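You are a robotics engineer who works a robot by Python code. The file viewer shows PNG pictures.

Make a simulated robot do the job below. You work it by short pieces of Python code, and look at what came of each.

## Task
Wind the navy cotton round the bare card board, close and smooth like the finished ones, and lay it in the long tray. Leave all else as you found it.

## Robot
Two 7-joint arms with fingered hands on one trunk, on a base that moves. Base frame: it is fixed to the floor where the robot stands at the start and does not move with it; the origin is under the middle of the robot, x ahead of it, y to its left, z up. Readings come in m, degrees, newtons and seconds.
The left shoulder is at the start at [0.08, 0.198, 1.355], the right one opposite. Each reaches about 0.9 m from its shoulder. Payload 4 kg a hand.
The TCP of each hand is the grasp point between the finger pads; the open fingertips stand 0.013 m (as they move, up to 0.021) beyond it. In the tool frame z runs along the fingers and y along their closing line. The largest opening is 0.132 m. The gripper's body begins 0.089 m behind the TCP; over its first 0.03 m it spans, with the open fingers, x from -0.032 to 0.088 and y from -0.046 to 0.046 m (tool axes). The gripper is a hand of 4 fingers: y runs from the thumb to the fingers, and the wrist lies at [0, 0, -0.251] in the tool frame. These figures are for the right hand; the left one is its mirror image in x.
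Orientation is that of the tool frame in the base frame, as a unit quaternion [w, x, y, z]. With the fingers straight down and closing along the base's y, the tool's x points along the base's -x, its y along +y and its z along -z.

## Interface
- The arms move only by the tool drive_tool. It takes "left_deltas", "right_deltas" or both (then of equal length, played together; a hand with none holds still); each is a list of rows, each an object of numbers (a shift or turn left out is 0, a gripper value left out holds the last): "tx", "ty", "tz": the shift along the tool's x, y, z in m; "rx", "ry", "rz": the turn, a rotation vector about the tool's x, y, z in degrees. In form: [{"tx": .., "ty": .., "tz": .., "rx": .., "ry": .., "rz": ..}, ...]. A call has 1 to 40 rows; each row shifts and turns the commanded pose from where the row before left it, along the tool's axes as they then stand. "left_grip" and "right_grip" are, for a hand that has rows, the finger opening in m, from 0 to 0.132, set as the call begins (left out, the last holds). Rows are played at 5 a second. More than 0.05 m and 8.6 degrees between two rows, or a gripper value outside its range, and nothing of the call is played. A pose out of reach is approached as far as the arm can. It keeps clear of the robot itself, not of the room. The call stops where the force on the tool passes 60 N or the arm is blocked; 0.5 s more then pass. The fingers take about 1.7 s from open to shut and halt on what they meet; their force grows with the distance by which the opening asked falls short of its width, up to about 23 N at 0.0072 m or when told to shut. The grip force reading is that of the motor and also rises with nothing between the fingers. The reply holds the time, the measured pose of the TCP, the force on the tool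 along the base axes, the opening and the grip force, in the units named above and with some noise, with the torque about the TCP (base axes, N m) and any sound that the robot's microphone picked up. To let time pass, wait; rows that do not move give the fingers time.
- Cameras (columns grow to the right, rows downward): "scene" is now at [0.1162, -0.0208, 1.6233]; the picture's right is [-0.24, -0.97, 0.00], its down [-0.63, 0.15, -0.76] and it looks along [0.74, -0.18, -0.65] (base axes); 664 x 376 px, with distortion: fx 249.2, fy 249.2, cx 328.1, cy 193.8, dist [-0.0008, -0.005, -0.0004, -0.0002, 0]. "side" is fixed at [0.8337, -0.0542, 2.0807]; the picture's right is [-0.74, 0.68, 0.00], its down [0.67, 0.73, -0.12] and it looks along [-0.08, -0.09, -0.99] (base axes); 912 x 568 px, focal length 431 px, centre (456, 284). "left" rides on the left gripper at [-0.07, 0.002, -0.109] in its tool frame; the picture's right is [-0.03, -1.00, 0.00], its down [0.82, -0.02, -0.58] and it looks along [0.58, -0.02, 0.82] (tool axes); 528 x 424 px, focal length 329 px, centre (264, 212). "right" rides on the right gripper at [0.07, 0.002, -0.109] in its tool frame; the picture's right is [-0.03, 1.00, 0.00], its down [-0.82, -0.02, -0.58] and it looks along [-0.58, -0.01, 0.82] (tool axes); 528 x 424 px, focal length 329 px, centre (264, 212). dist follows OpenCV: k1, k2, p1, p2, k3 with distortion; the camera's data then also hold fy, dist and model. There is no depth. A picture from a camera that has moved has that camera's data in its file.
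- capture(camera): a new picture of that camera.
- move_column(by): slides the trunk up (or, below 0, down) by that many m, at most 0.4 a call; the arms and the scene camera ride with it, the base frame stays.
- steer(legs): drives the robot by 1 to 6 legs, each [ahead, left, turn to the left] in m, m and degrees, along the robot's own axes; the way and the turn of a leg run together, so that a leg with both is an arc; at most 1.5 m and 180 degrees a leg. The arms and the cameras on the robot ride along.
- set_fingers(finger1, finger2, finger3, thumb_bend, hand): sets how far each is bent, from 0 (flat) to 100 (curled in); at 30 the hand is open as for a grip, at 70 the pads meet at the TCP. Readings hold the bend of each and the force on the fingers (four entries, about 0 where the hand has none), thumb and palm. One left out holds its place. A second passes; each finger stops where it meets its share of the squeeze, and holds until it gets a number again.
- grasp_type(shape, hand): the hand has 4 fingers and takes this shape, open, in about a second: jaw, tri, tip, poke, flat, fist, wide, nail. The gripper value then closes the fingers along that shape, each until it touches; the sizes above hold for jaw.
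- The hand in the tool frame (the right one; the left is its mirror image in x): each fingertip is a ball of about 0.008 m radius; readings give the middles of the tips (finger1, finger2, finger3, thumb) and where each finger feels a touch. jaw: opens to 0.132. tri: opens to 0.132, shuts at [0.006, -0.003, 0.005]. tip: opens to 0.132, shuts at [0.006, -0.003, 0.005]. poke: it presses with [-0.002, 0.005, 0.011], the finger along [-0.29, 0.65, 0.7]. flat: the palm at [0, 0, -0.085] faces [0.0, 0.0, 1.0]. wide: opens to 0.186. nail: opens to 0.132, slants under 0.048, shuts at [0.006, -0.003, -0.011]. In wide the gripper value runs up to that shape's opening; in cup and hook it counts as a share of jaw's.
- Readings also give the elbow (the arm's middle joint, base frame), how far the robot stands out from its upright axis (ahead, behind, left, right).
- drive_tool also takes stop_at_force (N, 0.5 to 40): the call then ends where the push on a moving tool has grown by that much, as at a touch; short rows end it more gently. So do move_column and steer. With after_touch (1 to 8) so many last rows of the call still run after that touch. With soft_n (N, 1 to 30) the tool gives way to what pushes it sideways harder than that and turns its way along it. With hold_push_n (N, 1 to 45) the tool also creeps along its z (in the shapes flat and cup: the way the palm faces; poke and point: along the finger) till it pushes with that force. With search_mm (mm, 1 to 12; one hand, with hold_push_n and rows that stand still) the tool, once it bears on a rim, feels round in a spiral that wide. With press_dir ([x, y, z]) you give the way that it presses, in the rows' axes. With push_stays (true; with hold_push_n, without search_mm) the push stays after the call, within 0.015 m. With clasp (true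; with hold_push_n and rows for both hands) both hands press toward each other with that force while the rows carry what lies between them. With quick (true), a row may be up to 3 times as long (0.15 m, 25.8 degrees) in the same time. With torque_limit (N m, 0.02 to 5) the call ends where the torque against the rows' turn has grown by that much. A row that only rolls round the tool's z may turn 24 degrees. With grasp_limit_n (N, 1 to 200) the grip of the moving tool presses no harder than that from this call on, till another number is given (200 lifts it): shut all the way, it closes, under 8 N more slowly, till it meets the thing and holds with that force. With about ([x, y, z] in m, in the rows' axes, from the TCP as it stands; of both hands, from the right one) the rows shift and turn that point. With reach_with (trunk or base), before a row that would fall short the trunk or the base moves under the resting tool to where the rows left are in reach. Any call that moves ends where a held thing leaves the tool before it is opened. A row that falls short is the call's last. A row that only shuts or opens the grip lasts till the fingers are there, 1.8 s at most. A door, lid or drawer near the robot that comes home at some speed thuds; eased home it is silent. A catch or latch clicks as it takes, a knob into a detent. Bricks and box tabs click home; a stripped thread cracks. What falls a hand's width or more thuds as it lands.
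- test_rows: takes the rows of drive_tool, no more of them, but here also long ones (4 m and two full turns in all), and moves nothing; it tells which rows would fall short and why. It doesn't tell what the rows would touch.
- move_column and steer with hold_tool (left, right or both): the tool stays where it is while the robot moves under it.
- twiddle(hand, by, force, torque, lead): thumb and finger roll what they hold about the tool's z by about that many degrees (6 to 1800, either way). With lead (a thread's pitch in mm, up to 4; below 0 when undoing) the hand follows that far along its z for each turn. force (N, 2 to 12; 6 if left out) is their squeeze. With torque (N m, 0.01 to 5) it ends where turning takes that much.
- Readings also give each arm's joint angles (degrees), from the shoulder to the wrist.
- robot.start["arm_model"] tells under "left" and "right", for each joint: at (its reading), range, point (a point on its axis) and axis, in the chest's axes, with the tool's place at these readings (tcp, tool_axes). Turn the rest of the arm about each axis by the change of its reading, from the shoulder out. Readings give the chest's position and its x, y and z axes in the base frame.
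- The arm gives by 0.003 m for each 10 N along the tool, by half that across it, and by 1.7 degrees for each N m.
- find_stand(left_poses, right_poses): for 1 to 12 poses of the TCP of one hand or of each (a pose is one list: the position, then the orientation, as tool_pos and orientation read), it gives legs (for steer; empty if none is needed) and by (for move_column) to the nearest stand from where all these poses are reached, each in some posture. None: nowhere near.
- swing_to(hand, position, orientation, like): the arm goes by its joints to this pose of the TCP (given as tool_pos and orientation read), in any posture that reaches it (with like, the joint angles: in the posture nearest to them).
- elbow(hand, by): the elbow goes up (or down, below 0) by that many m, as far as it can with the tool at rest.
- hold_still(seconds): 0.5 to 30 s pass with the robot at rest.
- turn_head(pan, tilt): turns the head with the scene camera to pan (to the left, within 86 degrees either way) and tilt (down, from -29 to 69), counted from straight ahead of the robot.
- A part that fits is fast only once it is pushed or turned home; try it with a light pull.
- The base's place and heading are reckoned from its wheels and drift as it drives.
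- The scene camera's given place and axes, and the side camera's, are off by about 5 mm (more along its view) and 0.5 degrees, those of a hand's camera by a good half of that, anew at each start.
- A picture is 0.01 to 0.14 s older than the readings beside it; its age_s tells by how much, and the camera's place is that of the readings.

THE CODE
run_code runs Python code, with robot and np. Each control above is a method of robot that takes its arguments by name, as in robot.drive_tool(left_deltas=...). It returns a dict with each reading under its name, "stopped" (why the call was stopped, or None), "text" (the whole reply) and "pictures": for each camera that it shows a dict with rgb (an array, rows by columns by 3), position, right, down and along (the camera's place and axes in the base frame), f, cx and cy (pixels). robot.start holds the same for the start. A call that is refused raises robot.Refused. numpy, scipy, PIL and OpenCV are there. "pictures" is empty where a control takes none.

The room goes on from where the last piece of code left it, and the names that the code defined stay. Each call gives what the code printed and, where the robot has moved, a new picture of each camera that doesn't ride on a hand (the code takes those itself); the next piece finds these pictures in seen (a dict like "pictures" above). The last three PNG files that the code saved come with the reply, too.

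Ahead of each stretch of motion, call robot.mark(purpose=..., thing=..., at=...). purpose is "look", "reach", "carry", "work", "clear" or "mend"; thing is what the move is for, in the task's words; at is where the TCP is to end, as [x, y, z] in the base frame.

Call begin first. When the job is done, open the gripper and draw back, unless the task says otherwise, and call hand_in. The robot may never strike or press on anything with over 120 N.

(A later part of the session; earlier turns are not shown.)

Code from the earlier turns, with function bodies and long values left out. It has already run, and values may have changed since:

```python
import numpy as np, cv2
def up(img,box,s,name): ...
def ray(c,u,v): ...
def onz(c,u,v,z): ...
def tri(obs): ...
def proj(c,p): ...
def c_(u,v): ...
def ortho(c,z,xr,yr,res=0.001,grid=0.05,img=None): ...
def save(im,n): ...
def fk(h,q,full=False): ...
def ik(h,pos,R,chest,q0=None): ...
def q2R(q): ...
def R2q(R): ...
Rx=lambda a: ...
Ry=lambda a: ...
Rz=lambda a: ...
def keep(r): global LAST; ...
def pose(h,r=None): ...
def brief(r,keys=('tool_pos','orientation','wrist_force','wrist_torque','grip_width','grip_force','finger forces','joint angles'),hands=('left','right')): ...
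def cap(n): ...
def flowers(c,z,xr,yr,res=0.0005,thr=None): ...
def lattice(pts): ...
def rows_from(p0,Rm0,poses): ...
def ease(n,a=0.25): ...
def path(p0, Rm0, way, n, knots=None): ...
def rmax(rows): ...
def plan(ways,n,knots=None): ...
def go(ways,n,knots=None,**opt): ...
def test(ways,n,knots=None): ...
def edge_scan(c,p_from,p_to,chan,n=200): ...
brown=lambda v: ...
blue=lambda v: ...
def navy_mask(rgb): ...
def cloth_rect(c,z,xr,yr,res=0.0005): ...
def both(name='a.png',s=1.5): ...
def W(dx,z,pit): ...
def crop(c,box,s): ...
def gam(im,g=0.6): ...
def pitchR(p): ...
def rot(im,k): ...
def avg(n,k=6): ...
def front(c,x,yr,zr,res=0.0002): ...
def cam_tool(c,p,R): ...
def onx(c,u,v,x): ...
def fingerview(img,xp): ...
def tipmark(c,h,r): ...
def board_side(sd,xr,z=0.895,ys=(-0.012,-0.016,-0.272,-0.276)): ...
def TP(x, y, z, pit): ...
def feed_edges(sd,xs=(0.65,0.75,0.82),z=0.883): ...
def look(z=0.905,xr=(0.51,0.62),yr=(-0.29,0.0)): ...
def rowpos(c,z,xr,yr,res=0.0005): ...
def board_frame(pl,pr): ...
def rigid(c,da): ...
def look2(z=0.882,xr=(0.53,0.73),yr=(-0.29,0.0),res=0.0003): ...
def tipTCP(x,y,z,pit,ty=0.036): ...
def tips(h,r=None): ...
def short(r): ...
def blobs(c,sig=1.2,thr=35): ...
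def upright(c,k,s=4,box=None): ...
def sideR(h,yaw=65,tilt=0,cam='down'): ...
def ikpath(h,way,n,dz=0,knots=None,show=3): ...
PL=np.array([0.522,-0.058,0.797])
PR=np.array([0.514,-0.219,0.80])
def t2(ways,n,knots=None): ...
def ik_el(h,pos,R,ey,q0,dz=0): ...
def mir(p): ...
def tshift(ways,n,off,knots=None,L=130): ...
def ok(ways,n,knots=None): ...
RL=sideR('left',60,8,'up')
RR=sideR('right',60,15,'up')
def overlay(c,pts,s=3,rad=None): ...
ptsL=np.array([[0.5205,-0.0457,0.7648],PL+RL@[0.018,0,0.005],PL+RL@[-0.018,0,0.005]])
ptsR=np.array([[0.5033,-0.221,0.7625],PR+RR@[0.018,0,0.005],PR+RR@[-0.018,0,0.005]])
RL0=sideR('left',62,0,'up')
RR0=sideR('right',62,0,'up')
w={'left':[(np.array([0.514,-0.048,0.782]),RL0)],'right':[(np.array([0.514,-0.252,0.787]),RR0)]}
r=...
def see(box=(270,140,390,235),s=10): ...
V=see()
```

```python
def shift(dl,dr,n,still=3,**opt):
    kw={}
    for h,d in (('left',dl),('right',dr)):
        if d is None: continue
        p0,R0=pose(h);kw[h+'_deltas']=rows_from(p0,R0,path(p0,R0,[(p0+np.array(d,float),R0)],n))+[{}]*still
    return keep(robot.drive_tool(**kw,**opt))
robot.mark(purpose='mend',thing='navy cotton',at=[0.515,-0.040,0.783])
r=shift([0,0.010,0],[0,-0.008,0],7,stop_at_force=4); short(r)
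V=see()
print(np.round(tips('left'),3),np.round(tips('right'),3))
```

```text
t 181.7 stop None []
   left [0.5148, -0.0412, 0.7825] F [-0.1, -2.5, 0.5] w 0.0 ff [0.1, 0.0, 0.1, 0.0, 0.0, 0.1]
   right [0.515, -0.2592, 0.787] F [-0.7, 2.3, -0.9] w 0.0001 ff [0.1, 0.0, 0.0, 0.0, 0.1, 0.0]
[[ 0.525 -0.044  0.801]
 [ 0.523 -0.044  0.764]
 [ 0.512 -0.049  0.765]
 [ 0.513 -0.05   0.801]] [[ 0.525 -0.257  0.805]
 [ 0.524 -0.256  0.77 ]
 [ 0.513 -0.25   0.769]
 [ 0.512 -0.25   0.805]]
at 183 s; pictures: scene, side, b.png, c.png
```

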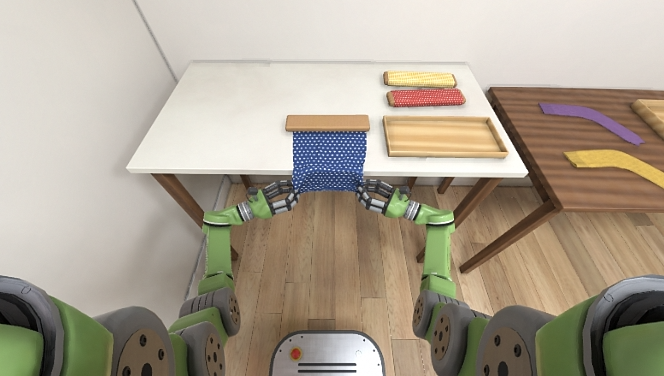

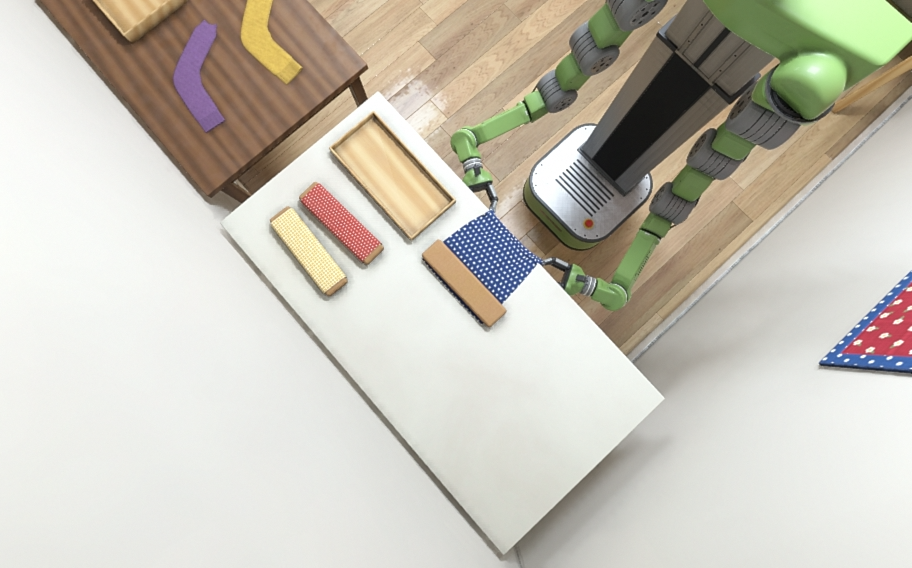

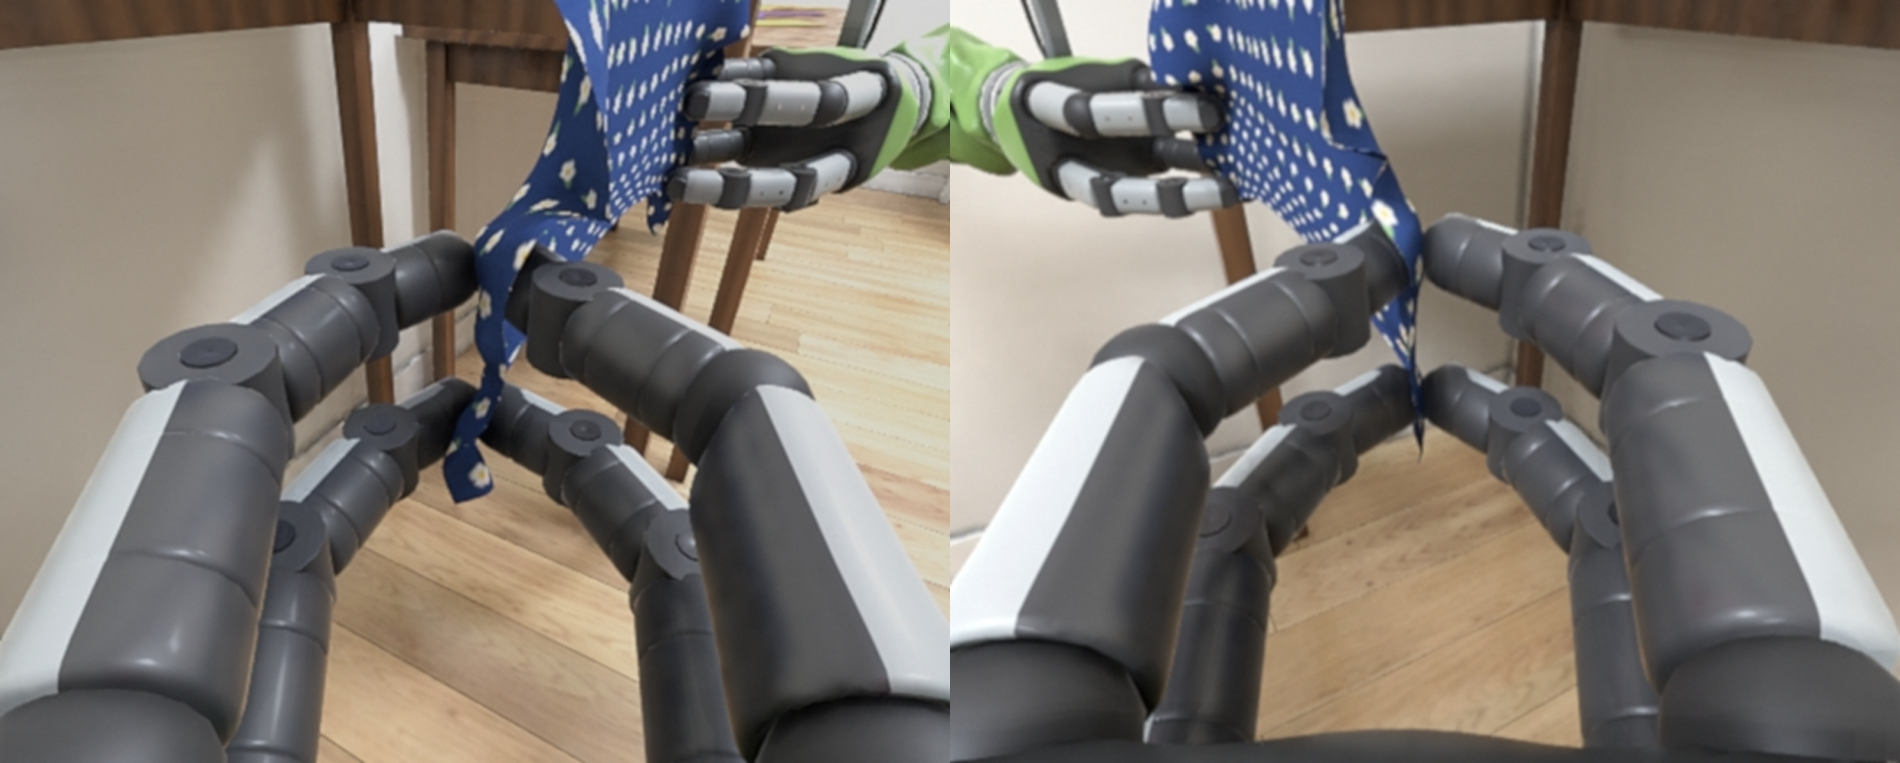

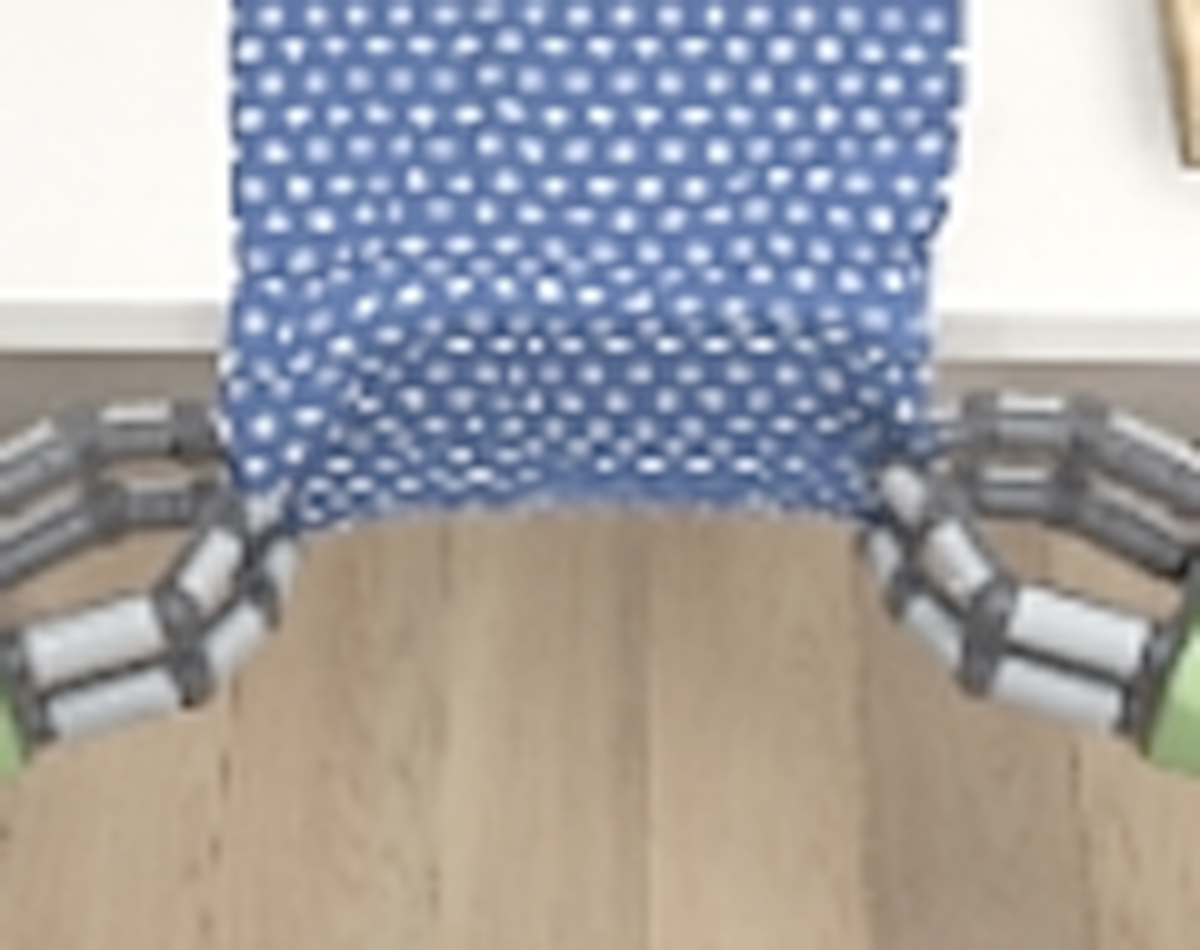

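```python
robot.mark(purpose='mend',thing='navy cotton',at=[0.515,-0.036,0.783])
r=shift([0,0.005,0],[0,-0.005,0],5,stop_at_force=4); short(r)
V=see()
print(np.round(tips('left'),3),np.round(tips('right'),3))
```

```text
t 184.9 stop None []
   left [0.5143, -0.037, 0.7823] F [0.0, -5.2, 0.0] w 0.0 ff [0.0, 0.0, 0.0, 0.1, 0.1, 0.0]
   right [0.5158, -0.2613, 0.7858] F [-0.7, 3.8, 0.0] w 0.0001 ff [0.0, 0.1, 0.0, 0.0, 0.0, 0.2]
[[ 0.524 -0.039  0.801]
 [ 0.522 -0.041  0.764]
 [ 0.512 -0.044  0.765]
 [ 0.513 -0.046  0.801]] [[ 0.526 -0.259  0.804]
 [ 0.525 -0.258  0.769]
 [ 0.513 -0.252  0.768]
 [ 0.513 -0.252  0.804]]
at 185 s; pictures: scene, side, b.png, c.png
```

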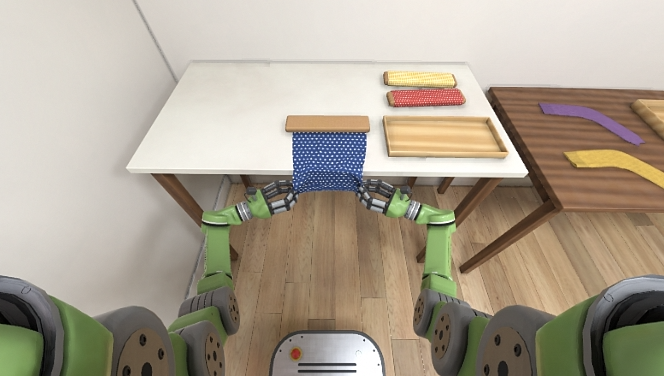

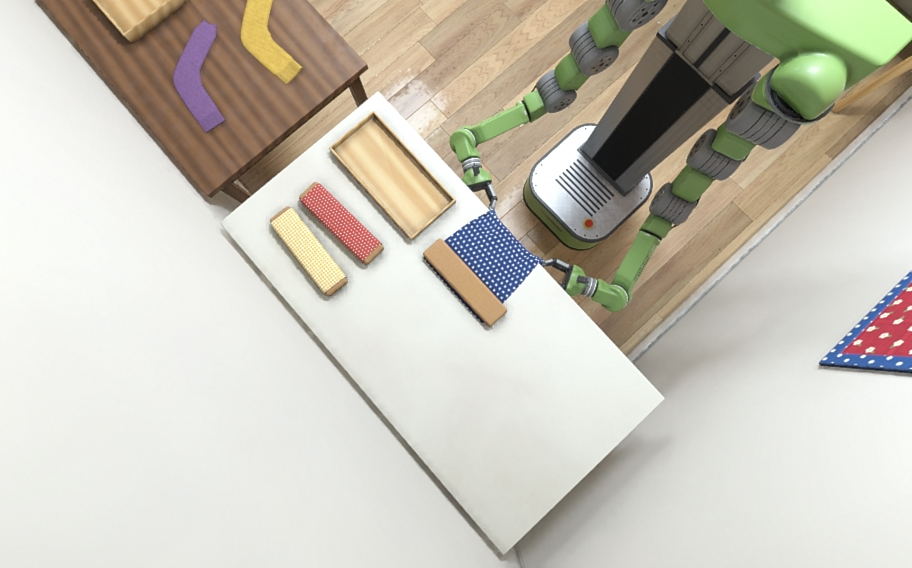

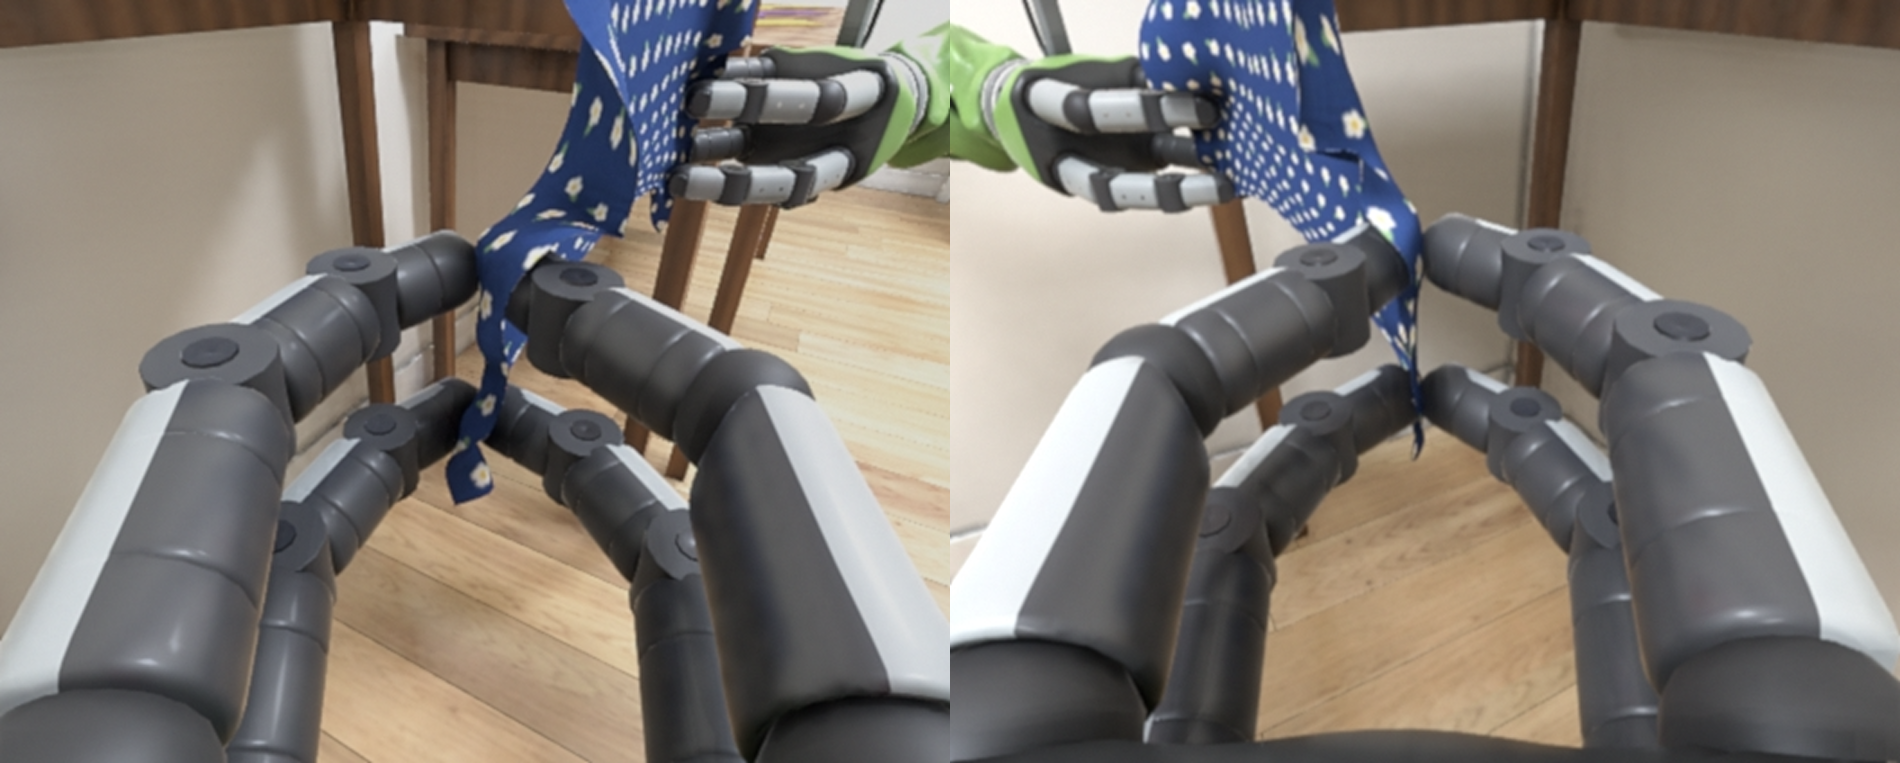

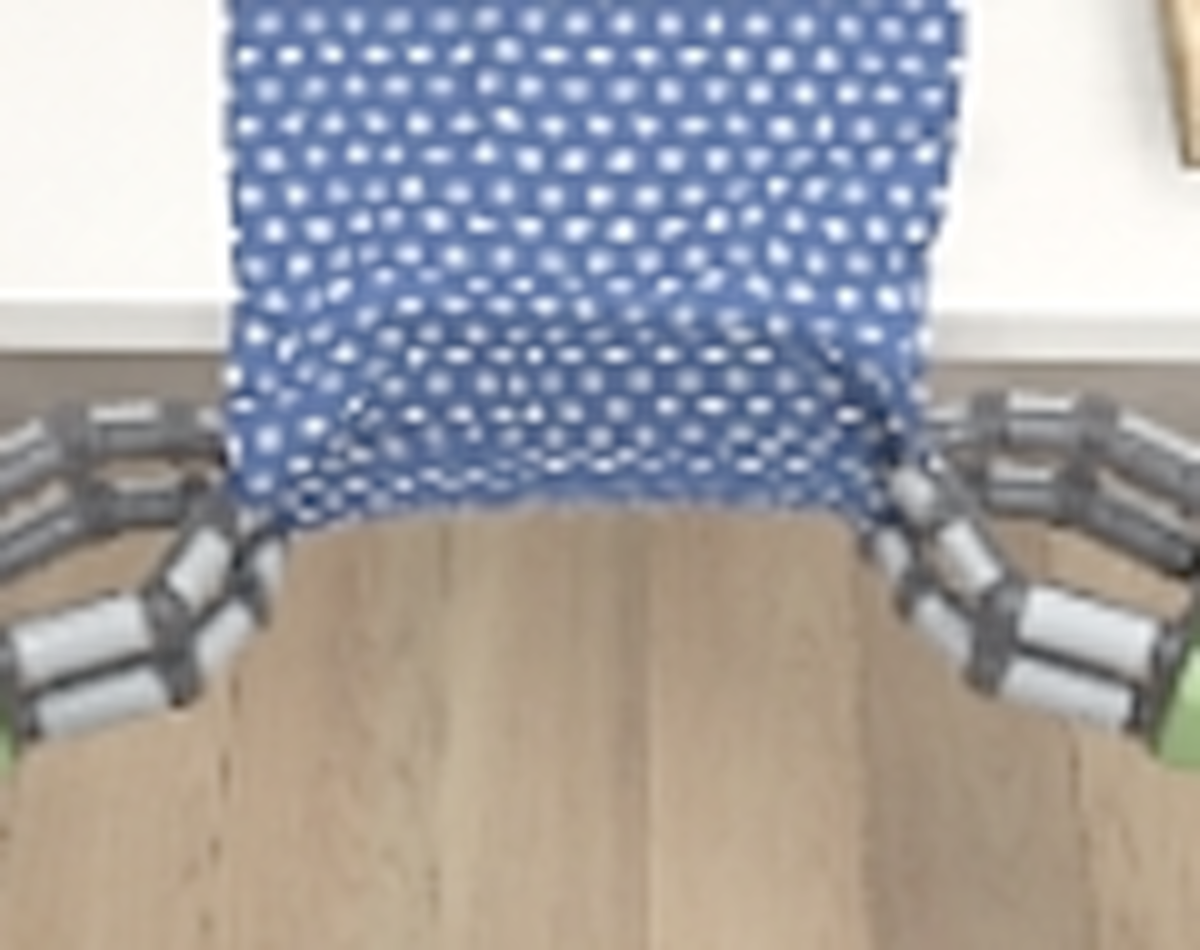

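```python
robot.mark(purpose='mend',thing='navy cotton',at=[0.515,-0.046,0.70])
r=shift([0,-0.009,-0.004],[0,0.007,-0.004],3,still=0); short(r)
r=keep(robot.move_column(by=-0.08)); short(r); print(r['chest position'])
V1=see((265,160,395,275),9)
r=keep(robot.drive_tool(left_deltas=[{}]*2,right_deltas=[{}]*2,left_grip=0.045,right_grip=0.045)); short(r)
V=see((265,160,395,275),9)
save(np.hstack([gam(crop(v['s'],(275,165,385,270),8)) for v in (V1,V)]),'c.png')
```

```text
t 185.9 stop None []
   left [0.5154, -0.044, 0.7772] F [0.3, -0.8, -0.3] w 0.0 ff [0.0, 0.0, 0.0, 0.0, 0.1, 0.0]
   right [0.5159, -0.2576, 0.7826] F [-0.3, -0.3, 0.0] w 0.0001 ff [0.0, 0.0, 0.0, 0.0, 0.1, 0.0]
t 187.4 stop None []
   left [0.5163, -0.0433, 0.6977] F [0.0, -1.1, -0.1] w 0.0 ff [0.0, 0.0, 0.0, 0.1, 0.0, 0.0]
   right [0.5147, -0.2572, 0.7023] F [0.1, 0.5, -0.1] w 0.0001 ff [0.0, 0.0, 0.1, 0.0, 0.1, 0.0]
[-0.0586, -0.1485, 1.1204]
t 189.8 stop None []
   left [0.5165, -0.0431, 0.6973] F [-0.2, -0.5, 0.5] w 0.0458 ff [0.0, 0.1, 0.0, 0.1, 0.0, 0.0]
   right [0.5147, -0.2573, 0.7023] F [-0.5, 0.5, 0.2] w 0.0439 ff [0.1, 0.0, 0.0, 0.0, 0.0, 0.1]
at 191 s; pictures: scene, side, b.png, c.png
```

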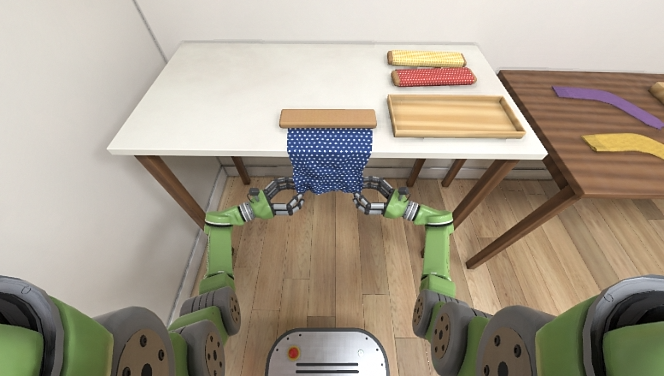

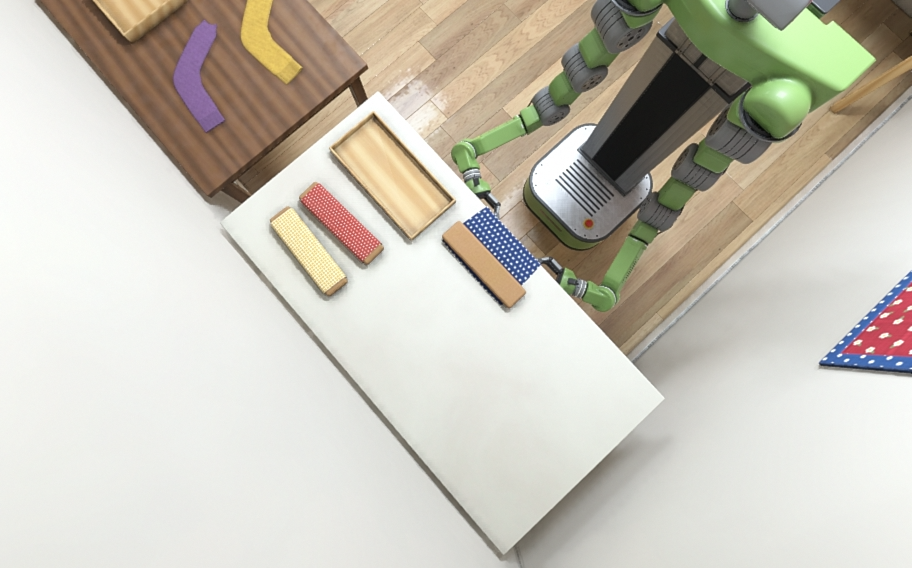

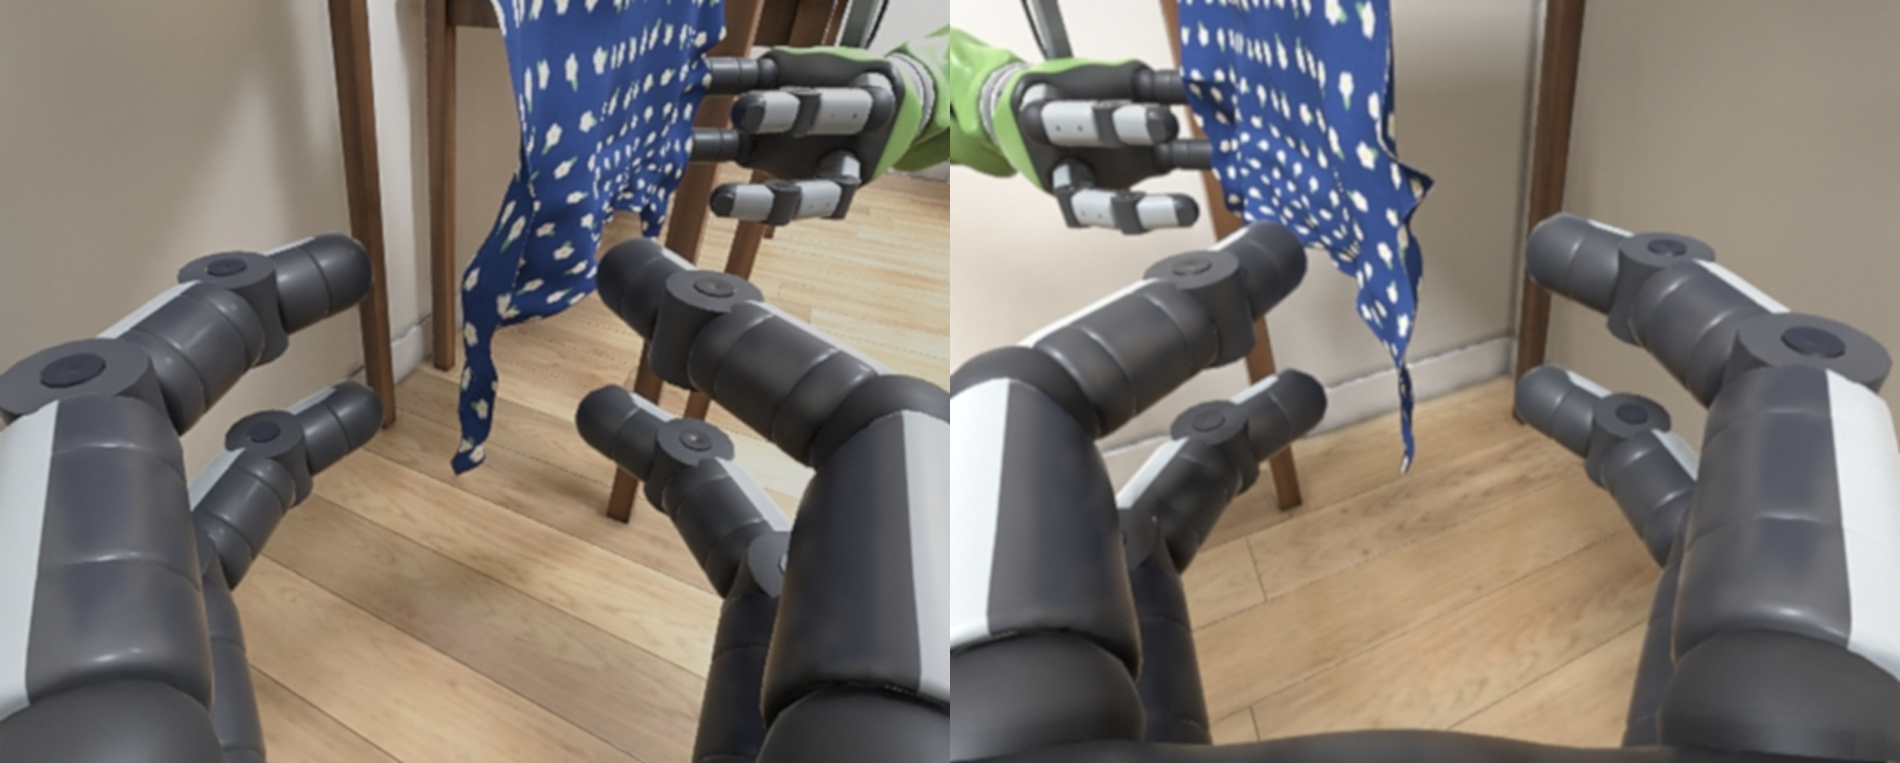

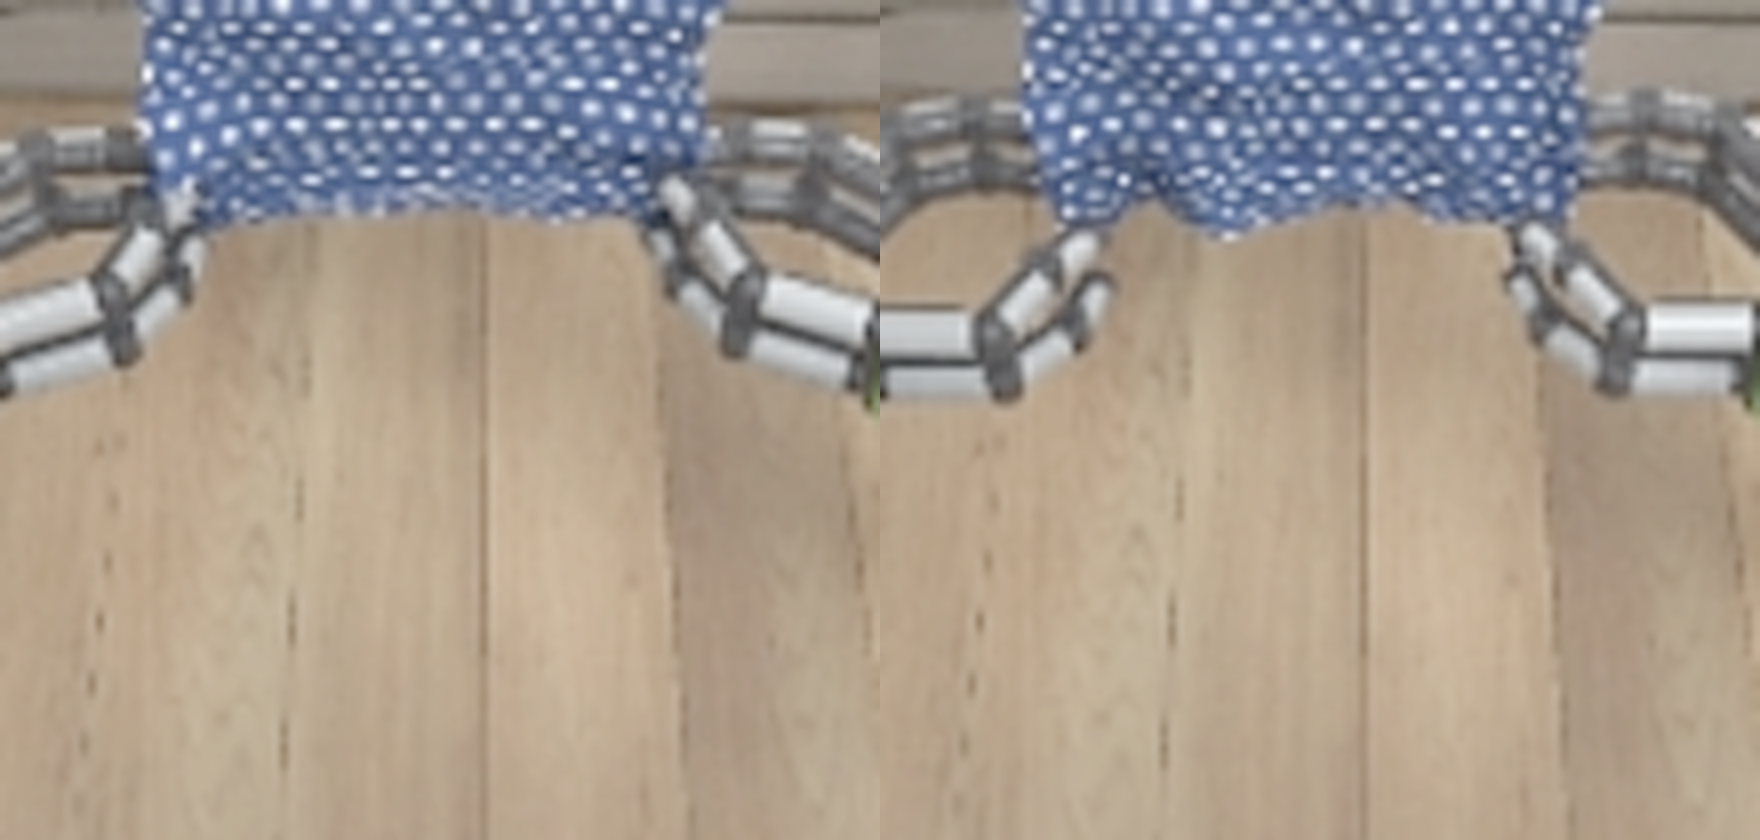

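```python
def avg(name,n=4):
    cs=[cap(name) for _ in range(n)];c=dict(cs[-1]);c['rgb']=np.mean([x['rgb'].astype(float) for x in cs],0).astype(np.uint8);return c
S=avg('scene',3)
save(np.hstack([front(S,0.518,(-0.29,-0.01),(0.64,0.92),0.0003),front(V1['s'],0.518,(-0.29,-0.01),(0.64,0.92),0.0003)]),'a.png')
print(board_side(V['d'],0.61))
save(gam(ortho(V['d'],0.885,(0.48,0.78),(-0.36,0.04),res=0.0004,grid=0.02)),'c.png')
```

```text
[(-0.012, 0.6128, 0.6796), (-0.016, 0.6112, 0.6815), (-0.272, 0.6096, 0.683), (-0.276, 0.6109, 0.6815)]
at 191 s; pictures: a.png, c.png
```

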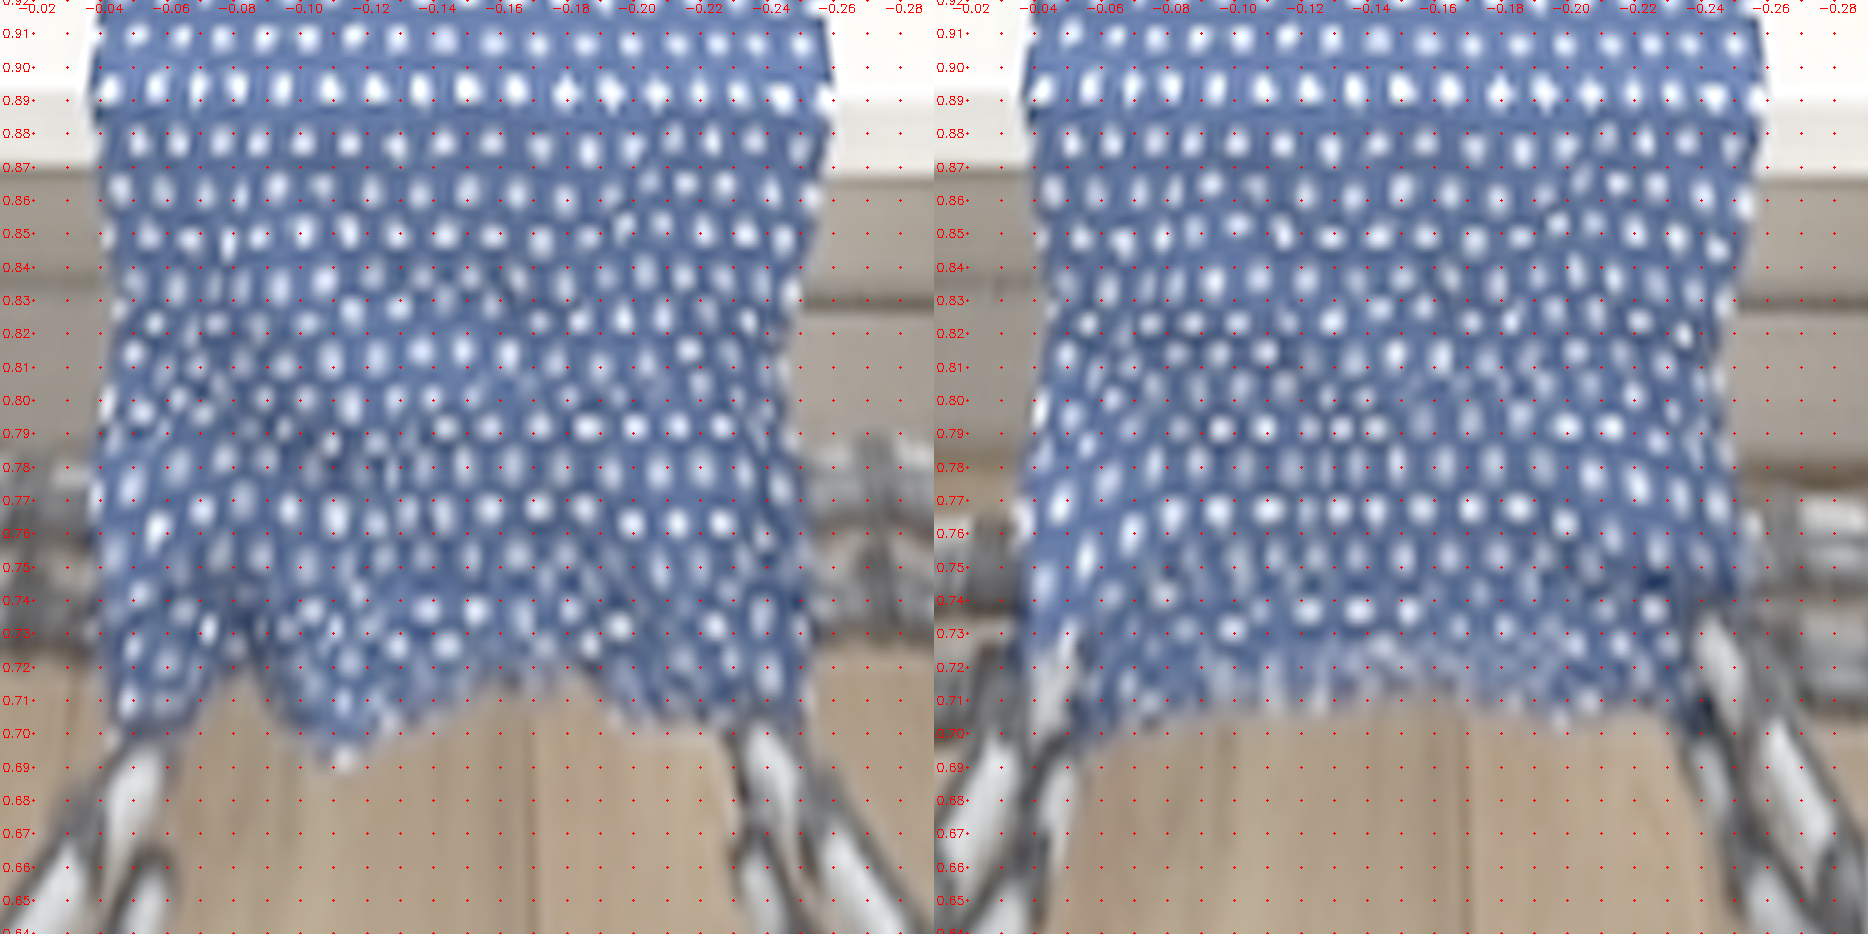

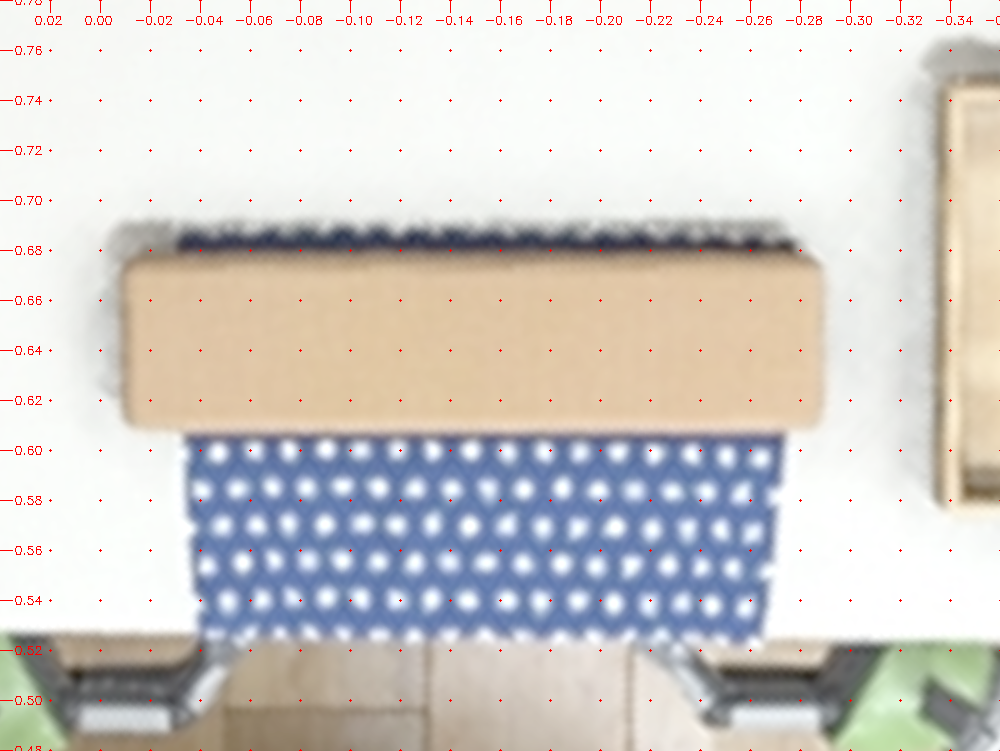

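```python
def tshift2(ways,n,off,knots=None,L=200):
    kw={}
    for h,w in ways.items():
        p0,R0=pose(h);off=np.array(off,float);m=int(np.linalg.norm(off)/0.04)+1
        ps=[(p0+off*k/m,R0) for k in range(1,m+1)]+[(p+off,R) for p,R in path(p0,R0,w,n,knots)]
        kw[h+'_deltas']=rows_from(p0,R0,ps)
    t=robot.test_rows(**kw)['text'];print(off,m,[l[:L] for l in t.split('\n') if 'fingertips' not in l])
RB=pitchR(-130);RP=pitchR(-55)
pinL=tipTCP(0.643,-0.149,0.913,-55,0.043)
print(pinL[0])
wl=[(np.array([0.47,0.02,0.72]),sideR('left',45,0,'up')),(np.array([0.47,0.0,0.90]),pitchR(-80)),(np.array([0.58,-0.10,0.98]),pitchR(-60)),pinL]
wr=[(np.array([0.50,-0.28,0.67]),sideR('right',50,15,'up')),(np.array([0.49,-0.16,0.66]),RB),(np.array([0.515,-0.15,0.715]),RB),(np.array([0.48,-0.15,0.64]),RB),(np.array([0.515,-0.07,0.68]),RB),(np.array([0.48,-0.07,0.62]),RB)]
for off in ((0,0,0.08),(0,0,0.15),(0,0,0.22),(-0.05,0,0.15),(0.05,0,0.2)):
    tshift2({'left':wl},30,off);tshift2({'right':wr},30,off)
```

```text
[ 0.6636 -0.1494  0.9511]
[0.   0.   0.08] 3 ["left hand would fall short: row 11, 12, 13, 14, 15, 16, 17, 18, 19, 20, 21, 22, 23, 24, 25, 26, 27, 28, 29, 30, 31, 32 (row 11: the arm would meet the robot's body; short by 0.005 m and 3.0 degrees; a"]
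[0.   0.   0.08] 3 ['right hand would fall short: row 26, 27, 28, 30, 31, 32, 33 (row 26: the arm is stretched; short by 0.012 m and 0.0 degrees; the last pose is in reach with the trunk moved by -0.15 m; with reach_with ']
[0.   0.   0.15] 4 ["left hand would fall short: row 11, 12, 13, 14, 15, 16, 17, 18, 19, 20, 21, 22, 23, 24, 25, 26, 27, 28, 29, 30, 31, 32, 33, 34 (row 11: the arm would meet the robot's body; short by 0.008 m and 6.0 de"]
[0.   0.   0.15] 4 ['every row is in reach']
[0.   0.   0.22] 6 ["left hand would fall short: row 11, 12, 13, 14, 15, 16, 17, 18, 19, 20, 21, 22, 23, 24, 25, 26, 27, 28, 29, 30, 31, 32, 33, 34, 35, 36 (row 11: the arm would meet the robot's body; short by 0.007 m an"]
[0.   0.   0.22] 6 ['every row is in reach']
[-0.05  0.    0.15] 4 ["left hand would fall short: row 11, 12, 13, 14, 15, 16, 17, 18, 19, 20, 21, 22, 23, 24, 25, 26, 27, 28, 29, 30, 31, 32, 33, 34 (row 11: the arm would meet the robot's body; short by 0.01 m and 6.0 deg"]
[-0.05  0.    0.15] 4 ['every row is in reach']
[0.05 0.   0.2 ] 6 ["left hand would fall short: row 13, 14, 15, 16, 17, 18, 19, 20, 21, 22, 23, 24, 25, 26, 27, 28, 29, 30, 31, 32, 33, 34, 35 (row 13: the arm would meet the robot's body; short by 0.01 m and 6.0 degrees"]
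[0.05 0.   0.2 ] 6 ['every row is in reach']
at 191 s; pictures: scene, side
```

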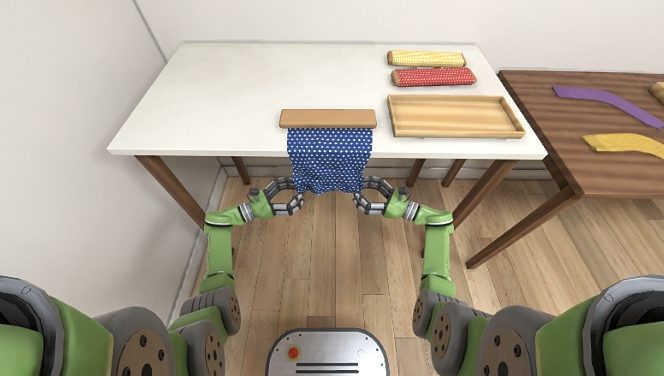

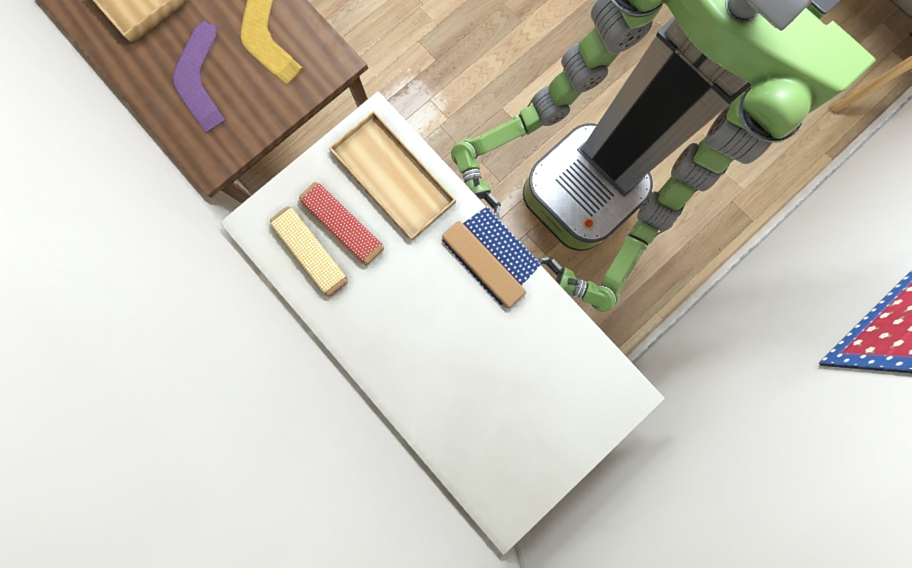

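```python
def pinpose(yaw,tilt,p=(0.643,-0.149,0.913)):
    R=sideR('left',yaw,tilt,'up');return (np.array(p)-R@np.array([0.018,0,0.005]),R)
for yaw,tilt in ((50,-20),(40,-20),(60,-20),(50,-12)):
    pp=pinpose(yaw,tilt)
    wl=[(np.array([0.49,-0.005,0.70]),sideR('left',58,0,'up')),(np.array([0.465,-0.04,0.76]),sideR('left',55,0,'up')),(np.array([0.47,-0.11,0.92]),sideR('left',yaw,-5,'up')),(np.array([0.60,-0.145,0.96]),pp[1]),pp]
    print(yaw,tilt,np.round(pp[0],3))
    for off in ((0,0,0.0),(0,0,0.15)):
        tshift2({'left':wl},30,off,L=250)
ikpath('left',wl,30,-0.15,show=5)
```

```text
50 -20 [ 0.644 -0.15   0.932]
[0. 0. 0.] 1 ["left hand would fall short: row 15, 16, 17, 18, 19, 20, 21, 22, 23, 24, 25, 26 (row 15: the arm would meet the robot's body; short by 0.01 m and 0.0 degrees; another posture of the arm reaches the last pose; with reach_with the robot looks for a plac"]
[0.   0.   0.15] 4 ["left hand would fall short: row 14, 15, 16, 17, 18, 19, 20, 21, 22, 23, 24, 25, 26, 27, 28, 29 (row 14: the arm would meet the robot's body; short by 0.009 m and 0.0 degrees; another posture of the arm reaches the last pose; with reach_with the robot"]
40 -20 [ 0.644 -0.15   0.932]
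[0. 0. 0.] 1 ["left hand would fall short: row 14, 15, 16, 17, 18, 19, 20, 21, 22, 23, 24, 25, 26 (row 14: the arm would meet the robot's body; short by 0.006 m and 0.0 degrees; another posture of the arm reaches the last pose; with reach_with the robot looks for a"]
[0.   0.   0.15] 4 ["left hand would fall short: row 14, 15, 16, 17, 18, 19, 20, 21, 22, 23, 24, 25, 26, 27, 28, 29 (row 14: the arm would meet the robot's body; short by 0.012 m and 1.0 degrees; another posture of the arm reaches the last pose; with reach_with the robot"]
60 -20 [ 0.644 -0.15   0.932]
[0. 0. 0.] 1 ["left hand would fall short: row 17, 18, 19, 20, 21, 22, 23, 24, 25 (row 17: the arm would meet the robot's body; short by 0.014 m and 1.0 degrees; another posture of the arm reaches the last pose; with reach_with the robot looks for a place from whic"]
[0.   0.   0.15] 4 ["left hand would fall short: row 14, 15, 16, 17, 18, 19, 20, 21, 22, 23, 24, 25, 26, 27 (row 14: the arm would meet the robot's body; short by 0.004 m and 0.0 degrees; another posture of the arm reaches the last pose; with reach_with the robot looks f"]
50 -12 [ 0.642 -0.148  0.932]
[0. 0. 0.] 1 ["left hand would fall short: row 15, 16, 17, 18, 19, 20, 21, 22, 23, 24, 25 (row 15: the arm would meet the robot's body; short by 0.009 m and 0.0 degrees; another posture of the arm reaches the last pose; with reach_with the robot looks for a place f"]
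[0.   0.   0.15] 4 ["left hand would fall short: row 14, 15, 16, 17, 18, 19, 20, 21, 22, 23, 24, 25, 26, 27 (row 14: the arm would meet the robot's body; short by 0.008 m and 0.0 degrees; another posture of the arm reaches the last pose; with reach_with the robot looks f"]
left start [  19.   -4.   30.   76. -121.   97.  163.] 0.0
   0 [ 0.514 -0.038  0.697] [  20.   -4.   30.   77. -122.   98.  162.] 0.0 0.0
   5 [ 0.484 -0.007  0.705] [  25.  -12.   32.   84. -123.  100.  164.] 0.0 0.0
   10 [ 0.465 -0.058  0.799] [  18.  -50.   91.   64. -121.   86.  171.] 0.0 0.0
   11 [ 0.466 -0.067  0.821] [  17.  -51.   94.   64. -121.   86.  171.] 4.1 2.5
   12 [ 0.466 -0.076  0.843] [  16.  -50.   94.   65. -120.   85.  171.] 9.3 5.7
   13 [ 0.467 -0.084  0.865] [  15.  -49.   94.   65. -119.   85.  171.] 14.3 8.7
   14 [ 0.467 -0.092  0.884] [  14.  -47.   94.   66. -118.   84.  171.] 18.9 11.6
   15 [ 0.468 -0.1    0.901] [  13.  -46.   94.   66. -117.   83.  171.] 22.9 14.2
   16 [ 0.469 -0.107  0.915] [  12.  -45.   94.   66. -117.   82.  171.] 26.2 16.4
   17 [ 0.472 -0.113  0.924] [  11.  -43.   94.   65. -117.   82.  171.] 28.8 18.1
   18 [ 0.482 -0.119  0.933] [  10.  -37.   94.   60. -118.   83.  171.] 30.6 19.7
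   19 [ 0.5   -0.126  0.941] [   9.  -28.   94.   51. -120.   85.  171.] 31.5 20.9
   20 [ 0.522 -0.132  0.948] [   8.  -17.   94.   40. -123.   87.  171.] 31.6 21.3
   21 [ 0.547 -0.137  0.954] [   7.   -5.   94.   27. -125.   89.  171.] 31.3 20.8
   22 [ 0.572 -0.141  0.958] [   6.    8.   94.   11. -128.   89.  171.] 31.4 19.5
   23 [ 0.591 -0.144  0.96 ] [   5.   14.   94.    3. -128.   87.  171.] 28.2 18.3
   24 [ 0.606 -0.146  0.959] [   5.   13.   94.    3. -127.   83.  171.] 24.0 17.8
   25 [ 0.617 -0.147  0.954] [   4.   12.   94.    3. -125.   80.  171.] 21.1 17.1
   26 [ 0.626 -0.147  0.947] [   3.   11.   94.    3. -124.   77.  171.] 19.1 16.4
   27 [ 0.634 -0.148  0.94 ] [   3.   10.   94.    3. -123.   75.  171.] 17.8 15.8
   28 [ 0.639 -0.148  0.935] [   3.   10.   94.    3. -123.   73.  171.] 17.1 15.4
   29 [ 0.642 -0.148  0.932] [   3.   11.   93.    3. -123.   73.  171.] 16.8 15.1
at 191 s; pictures: scene, side
```

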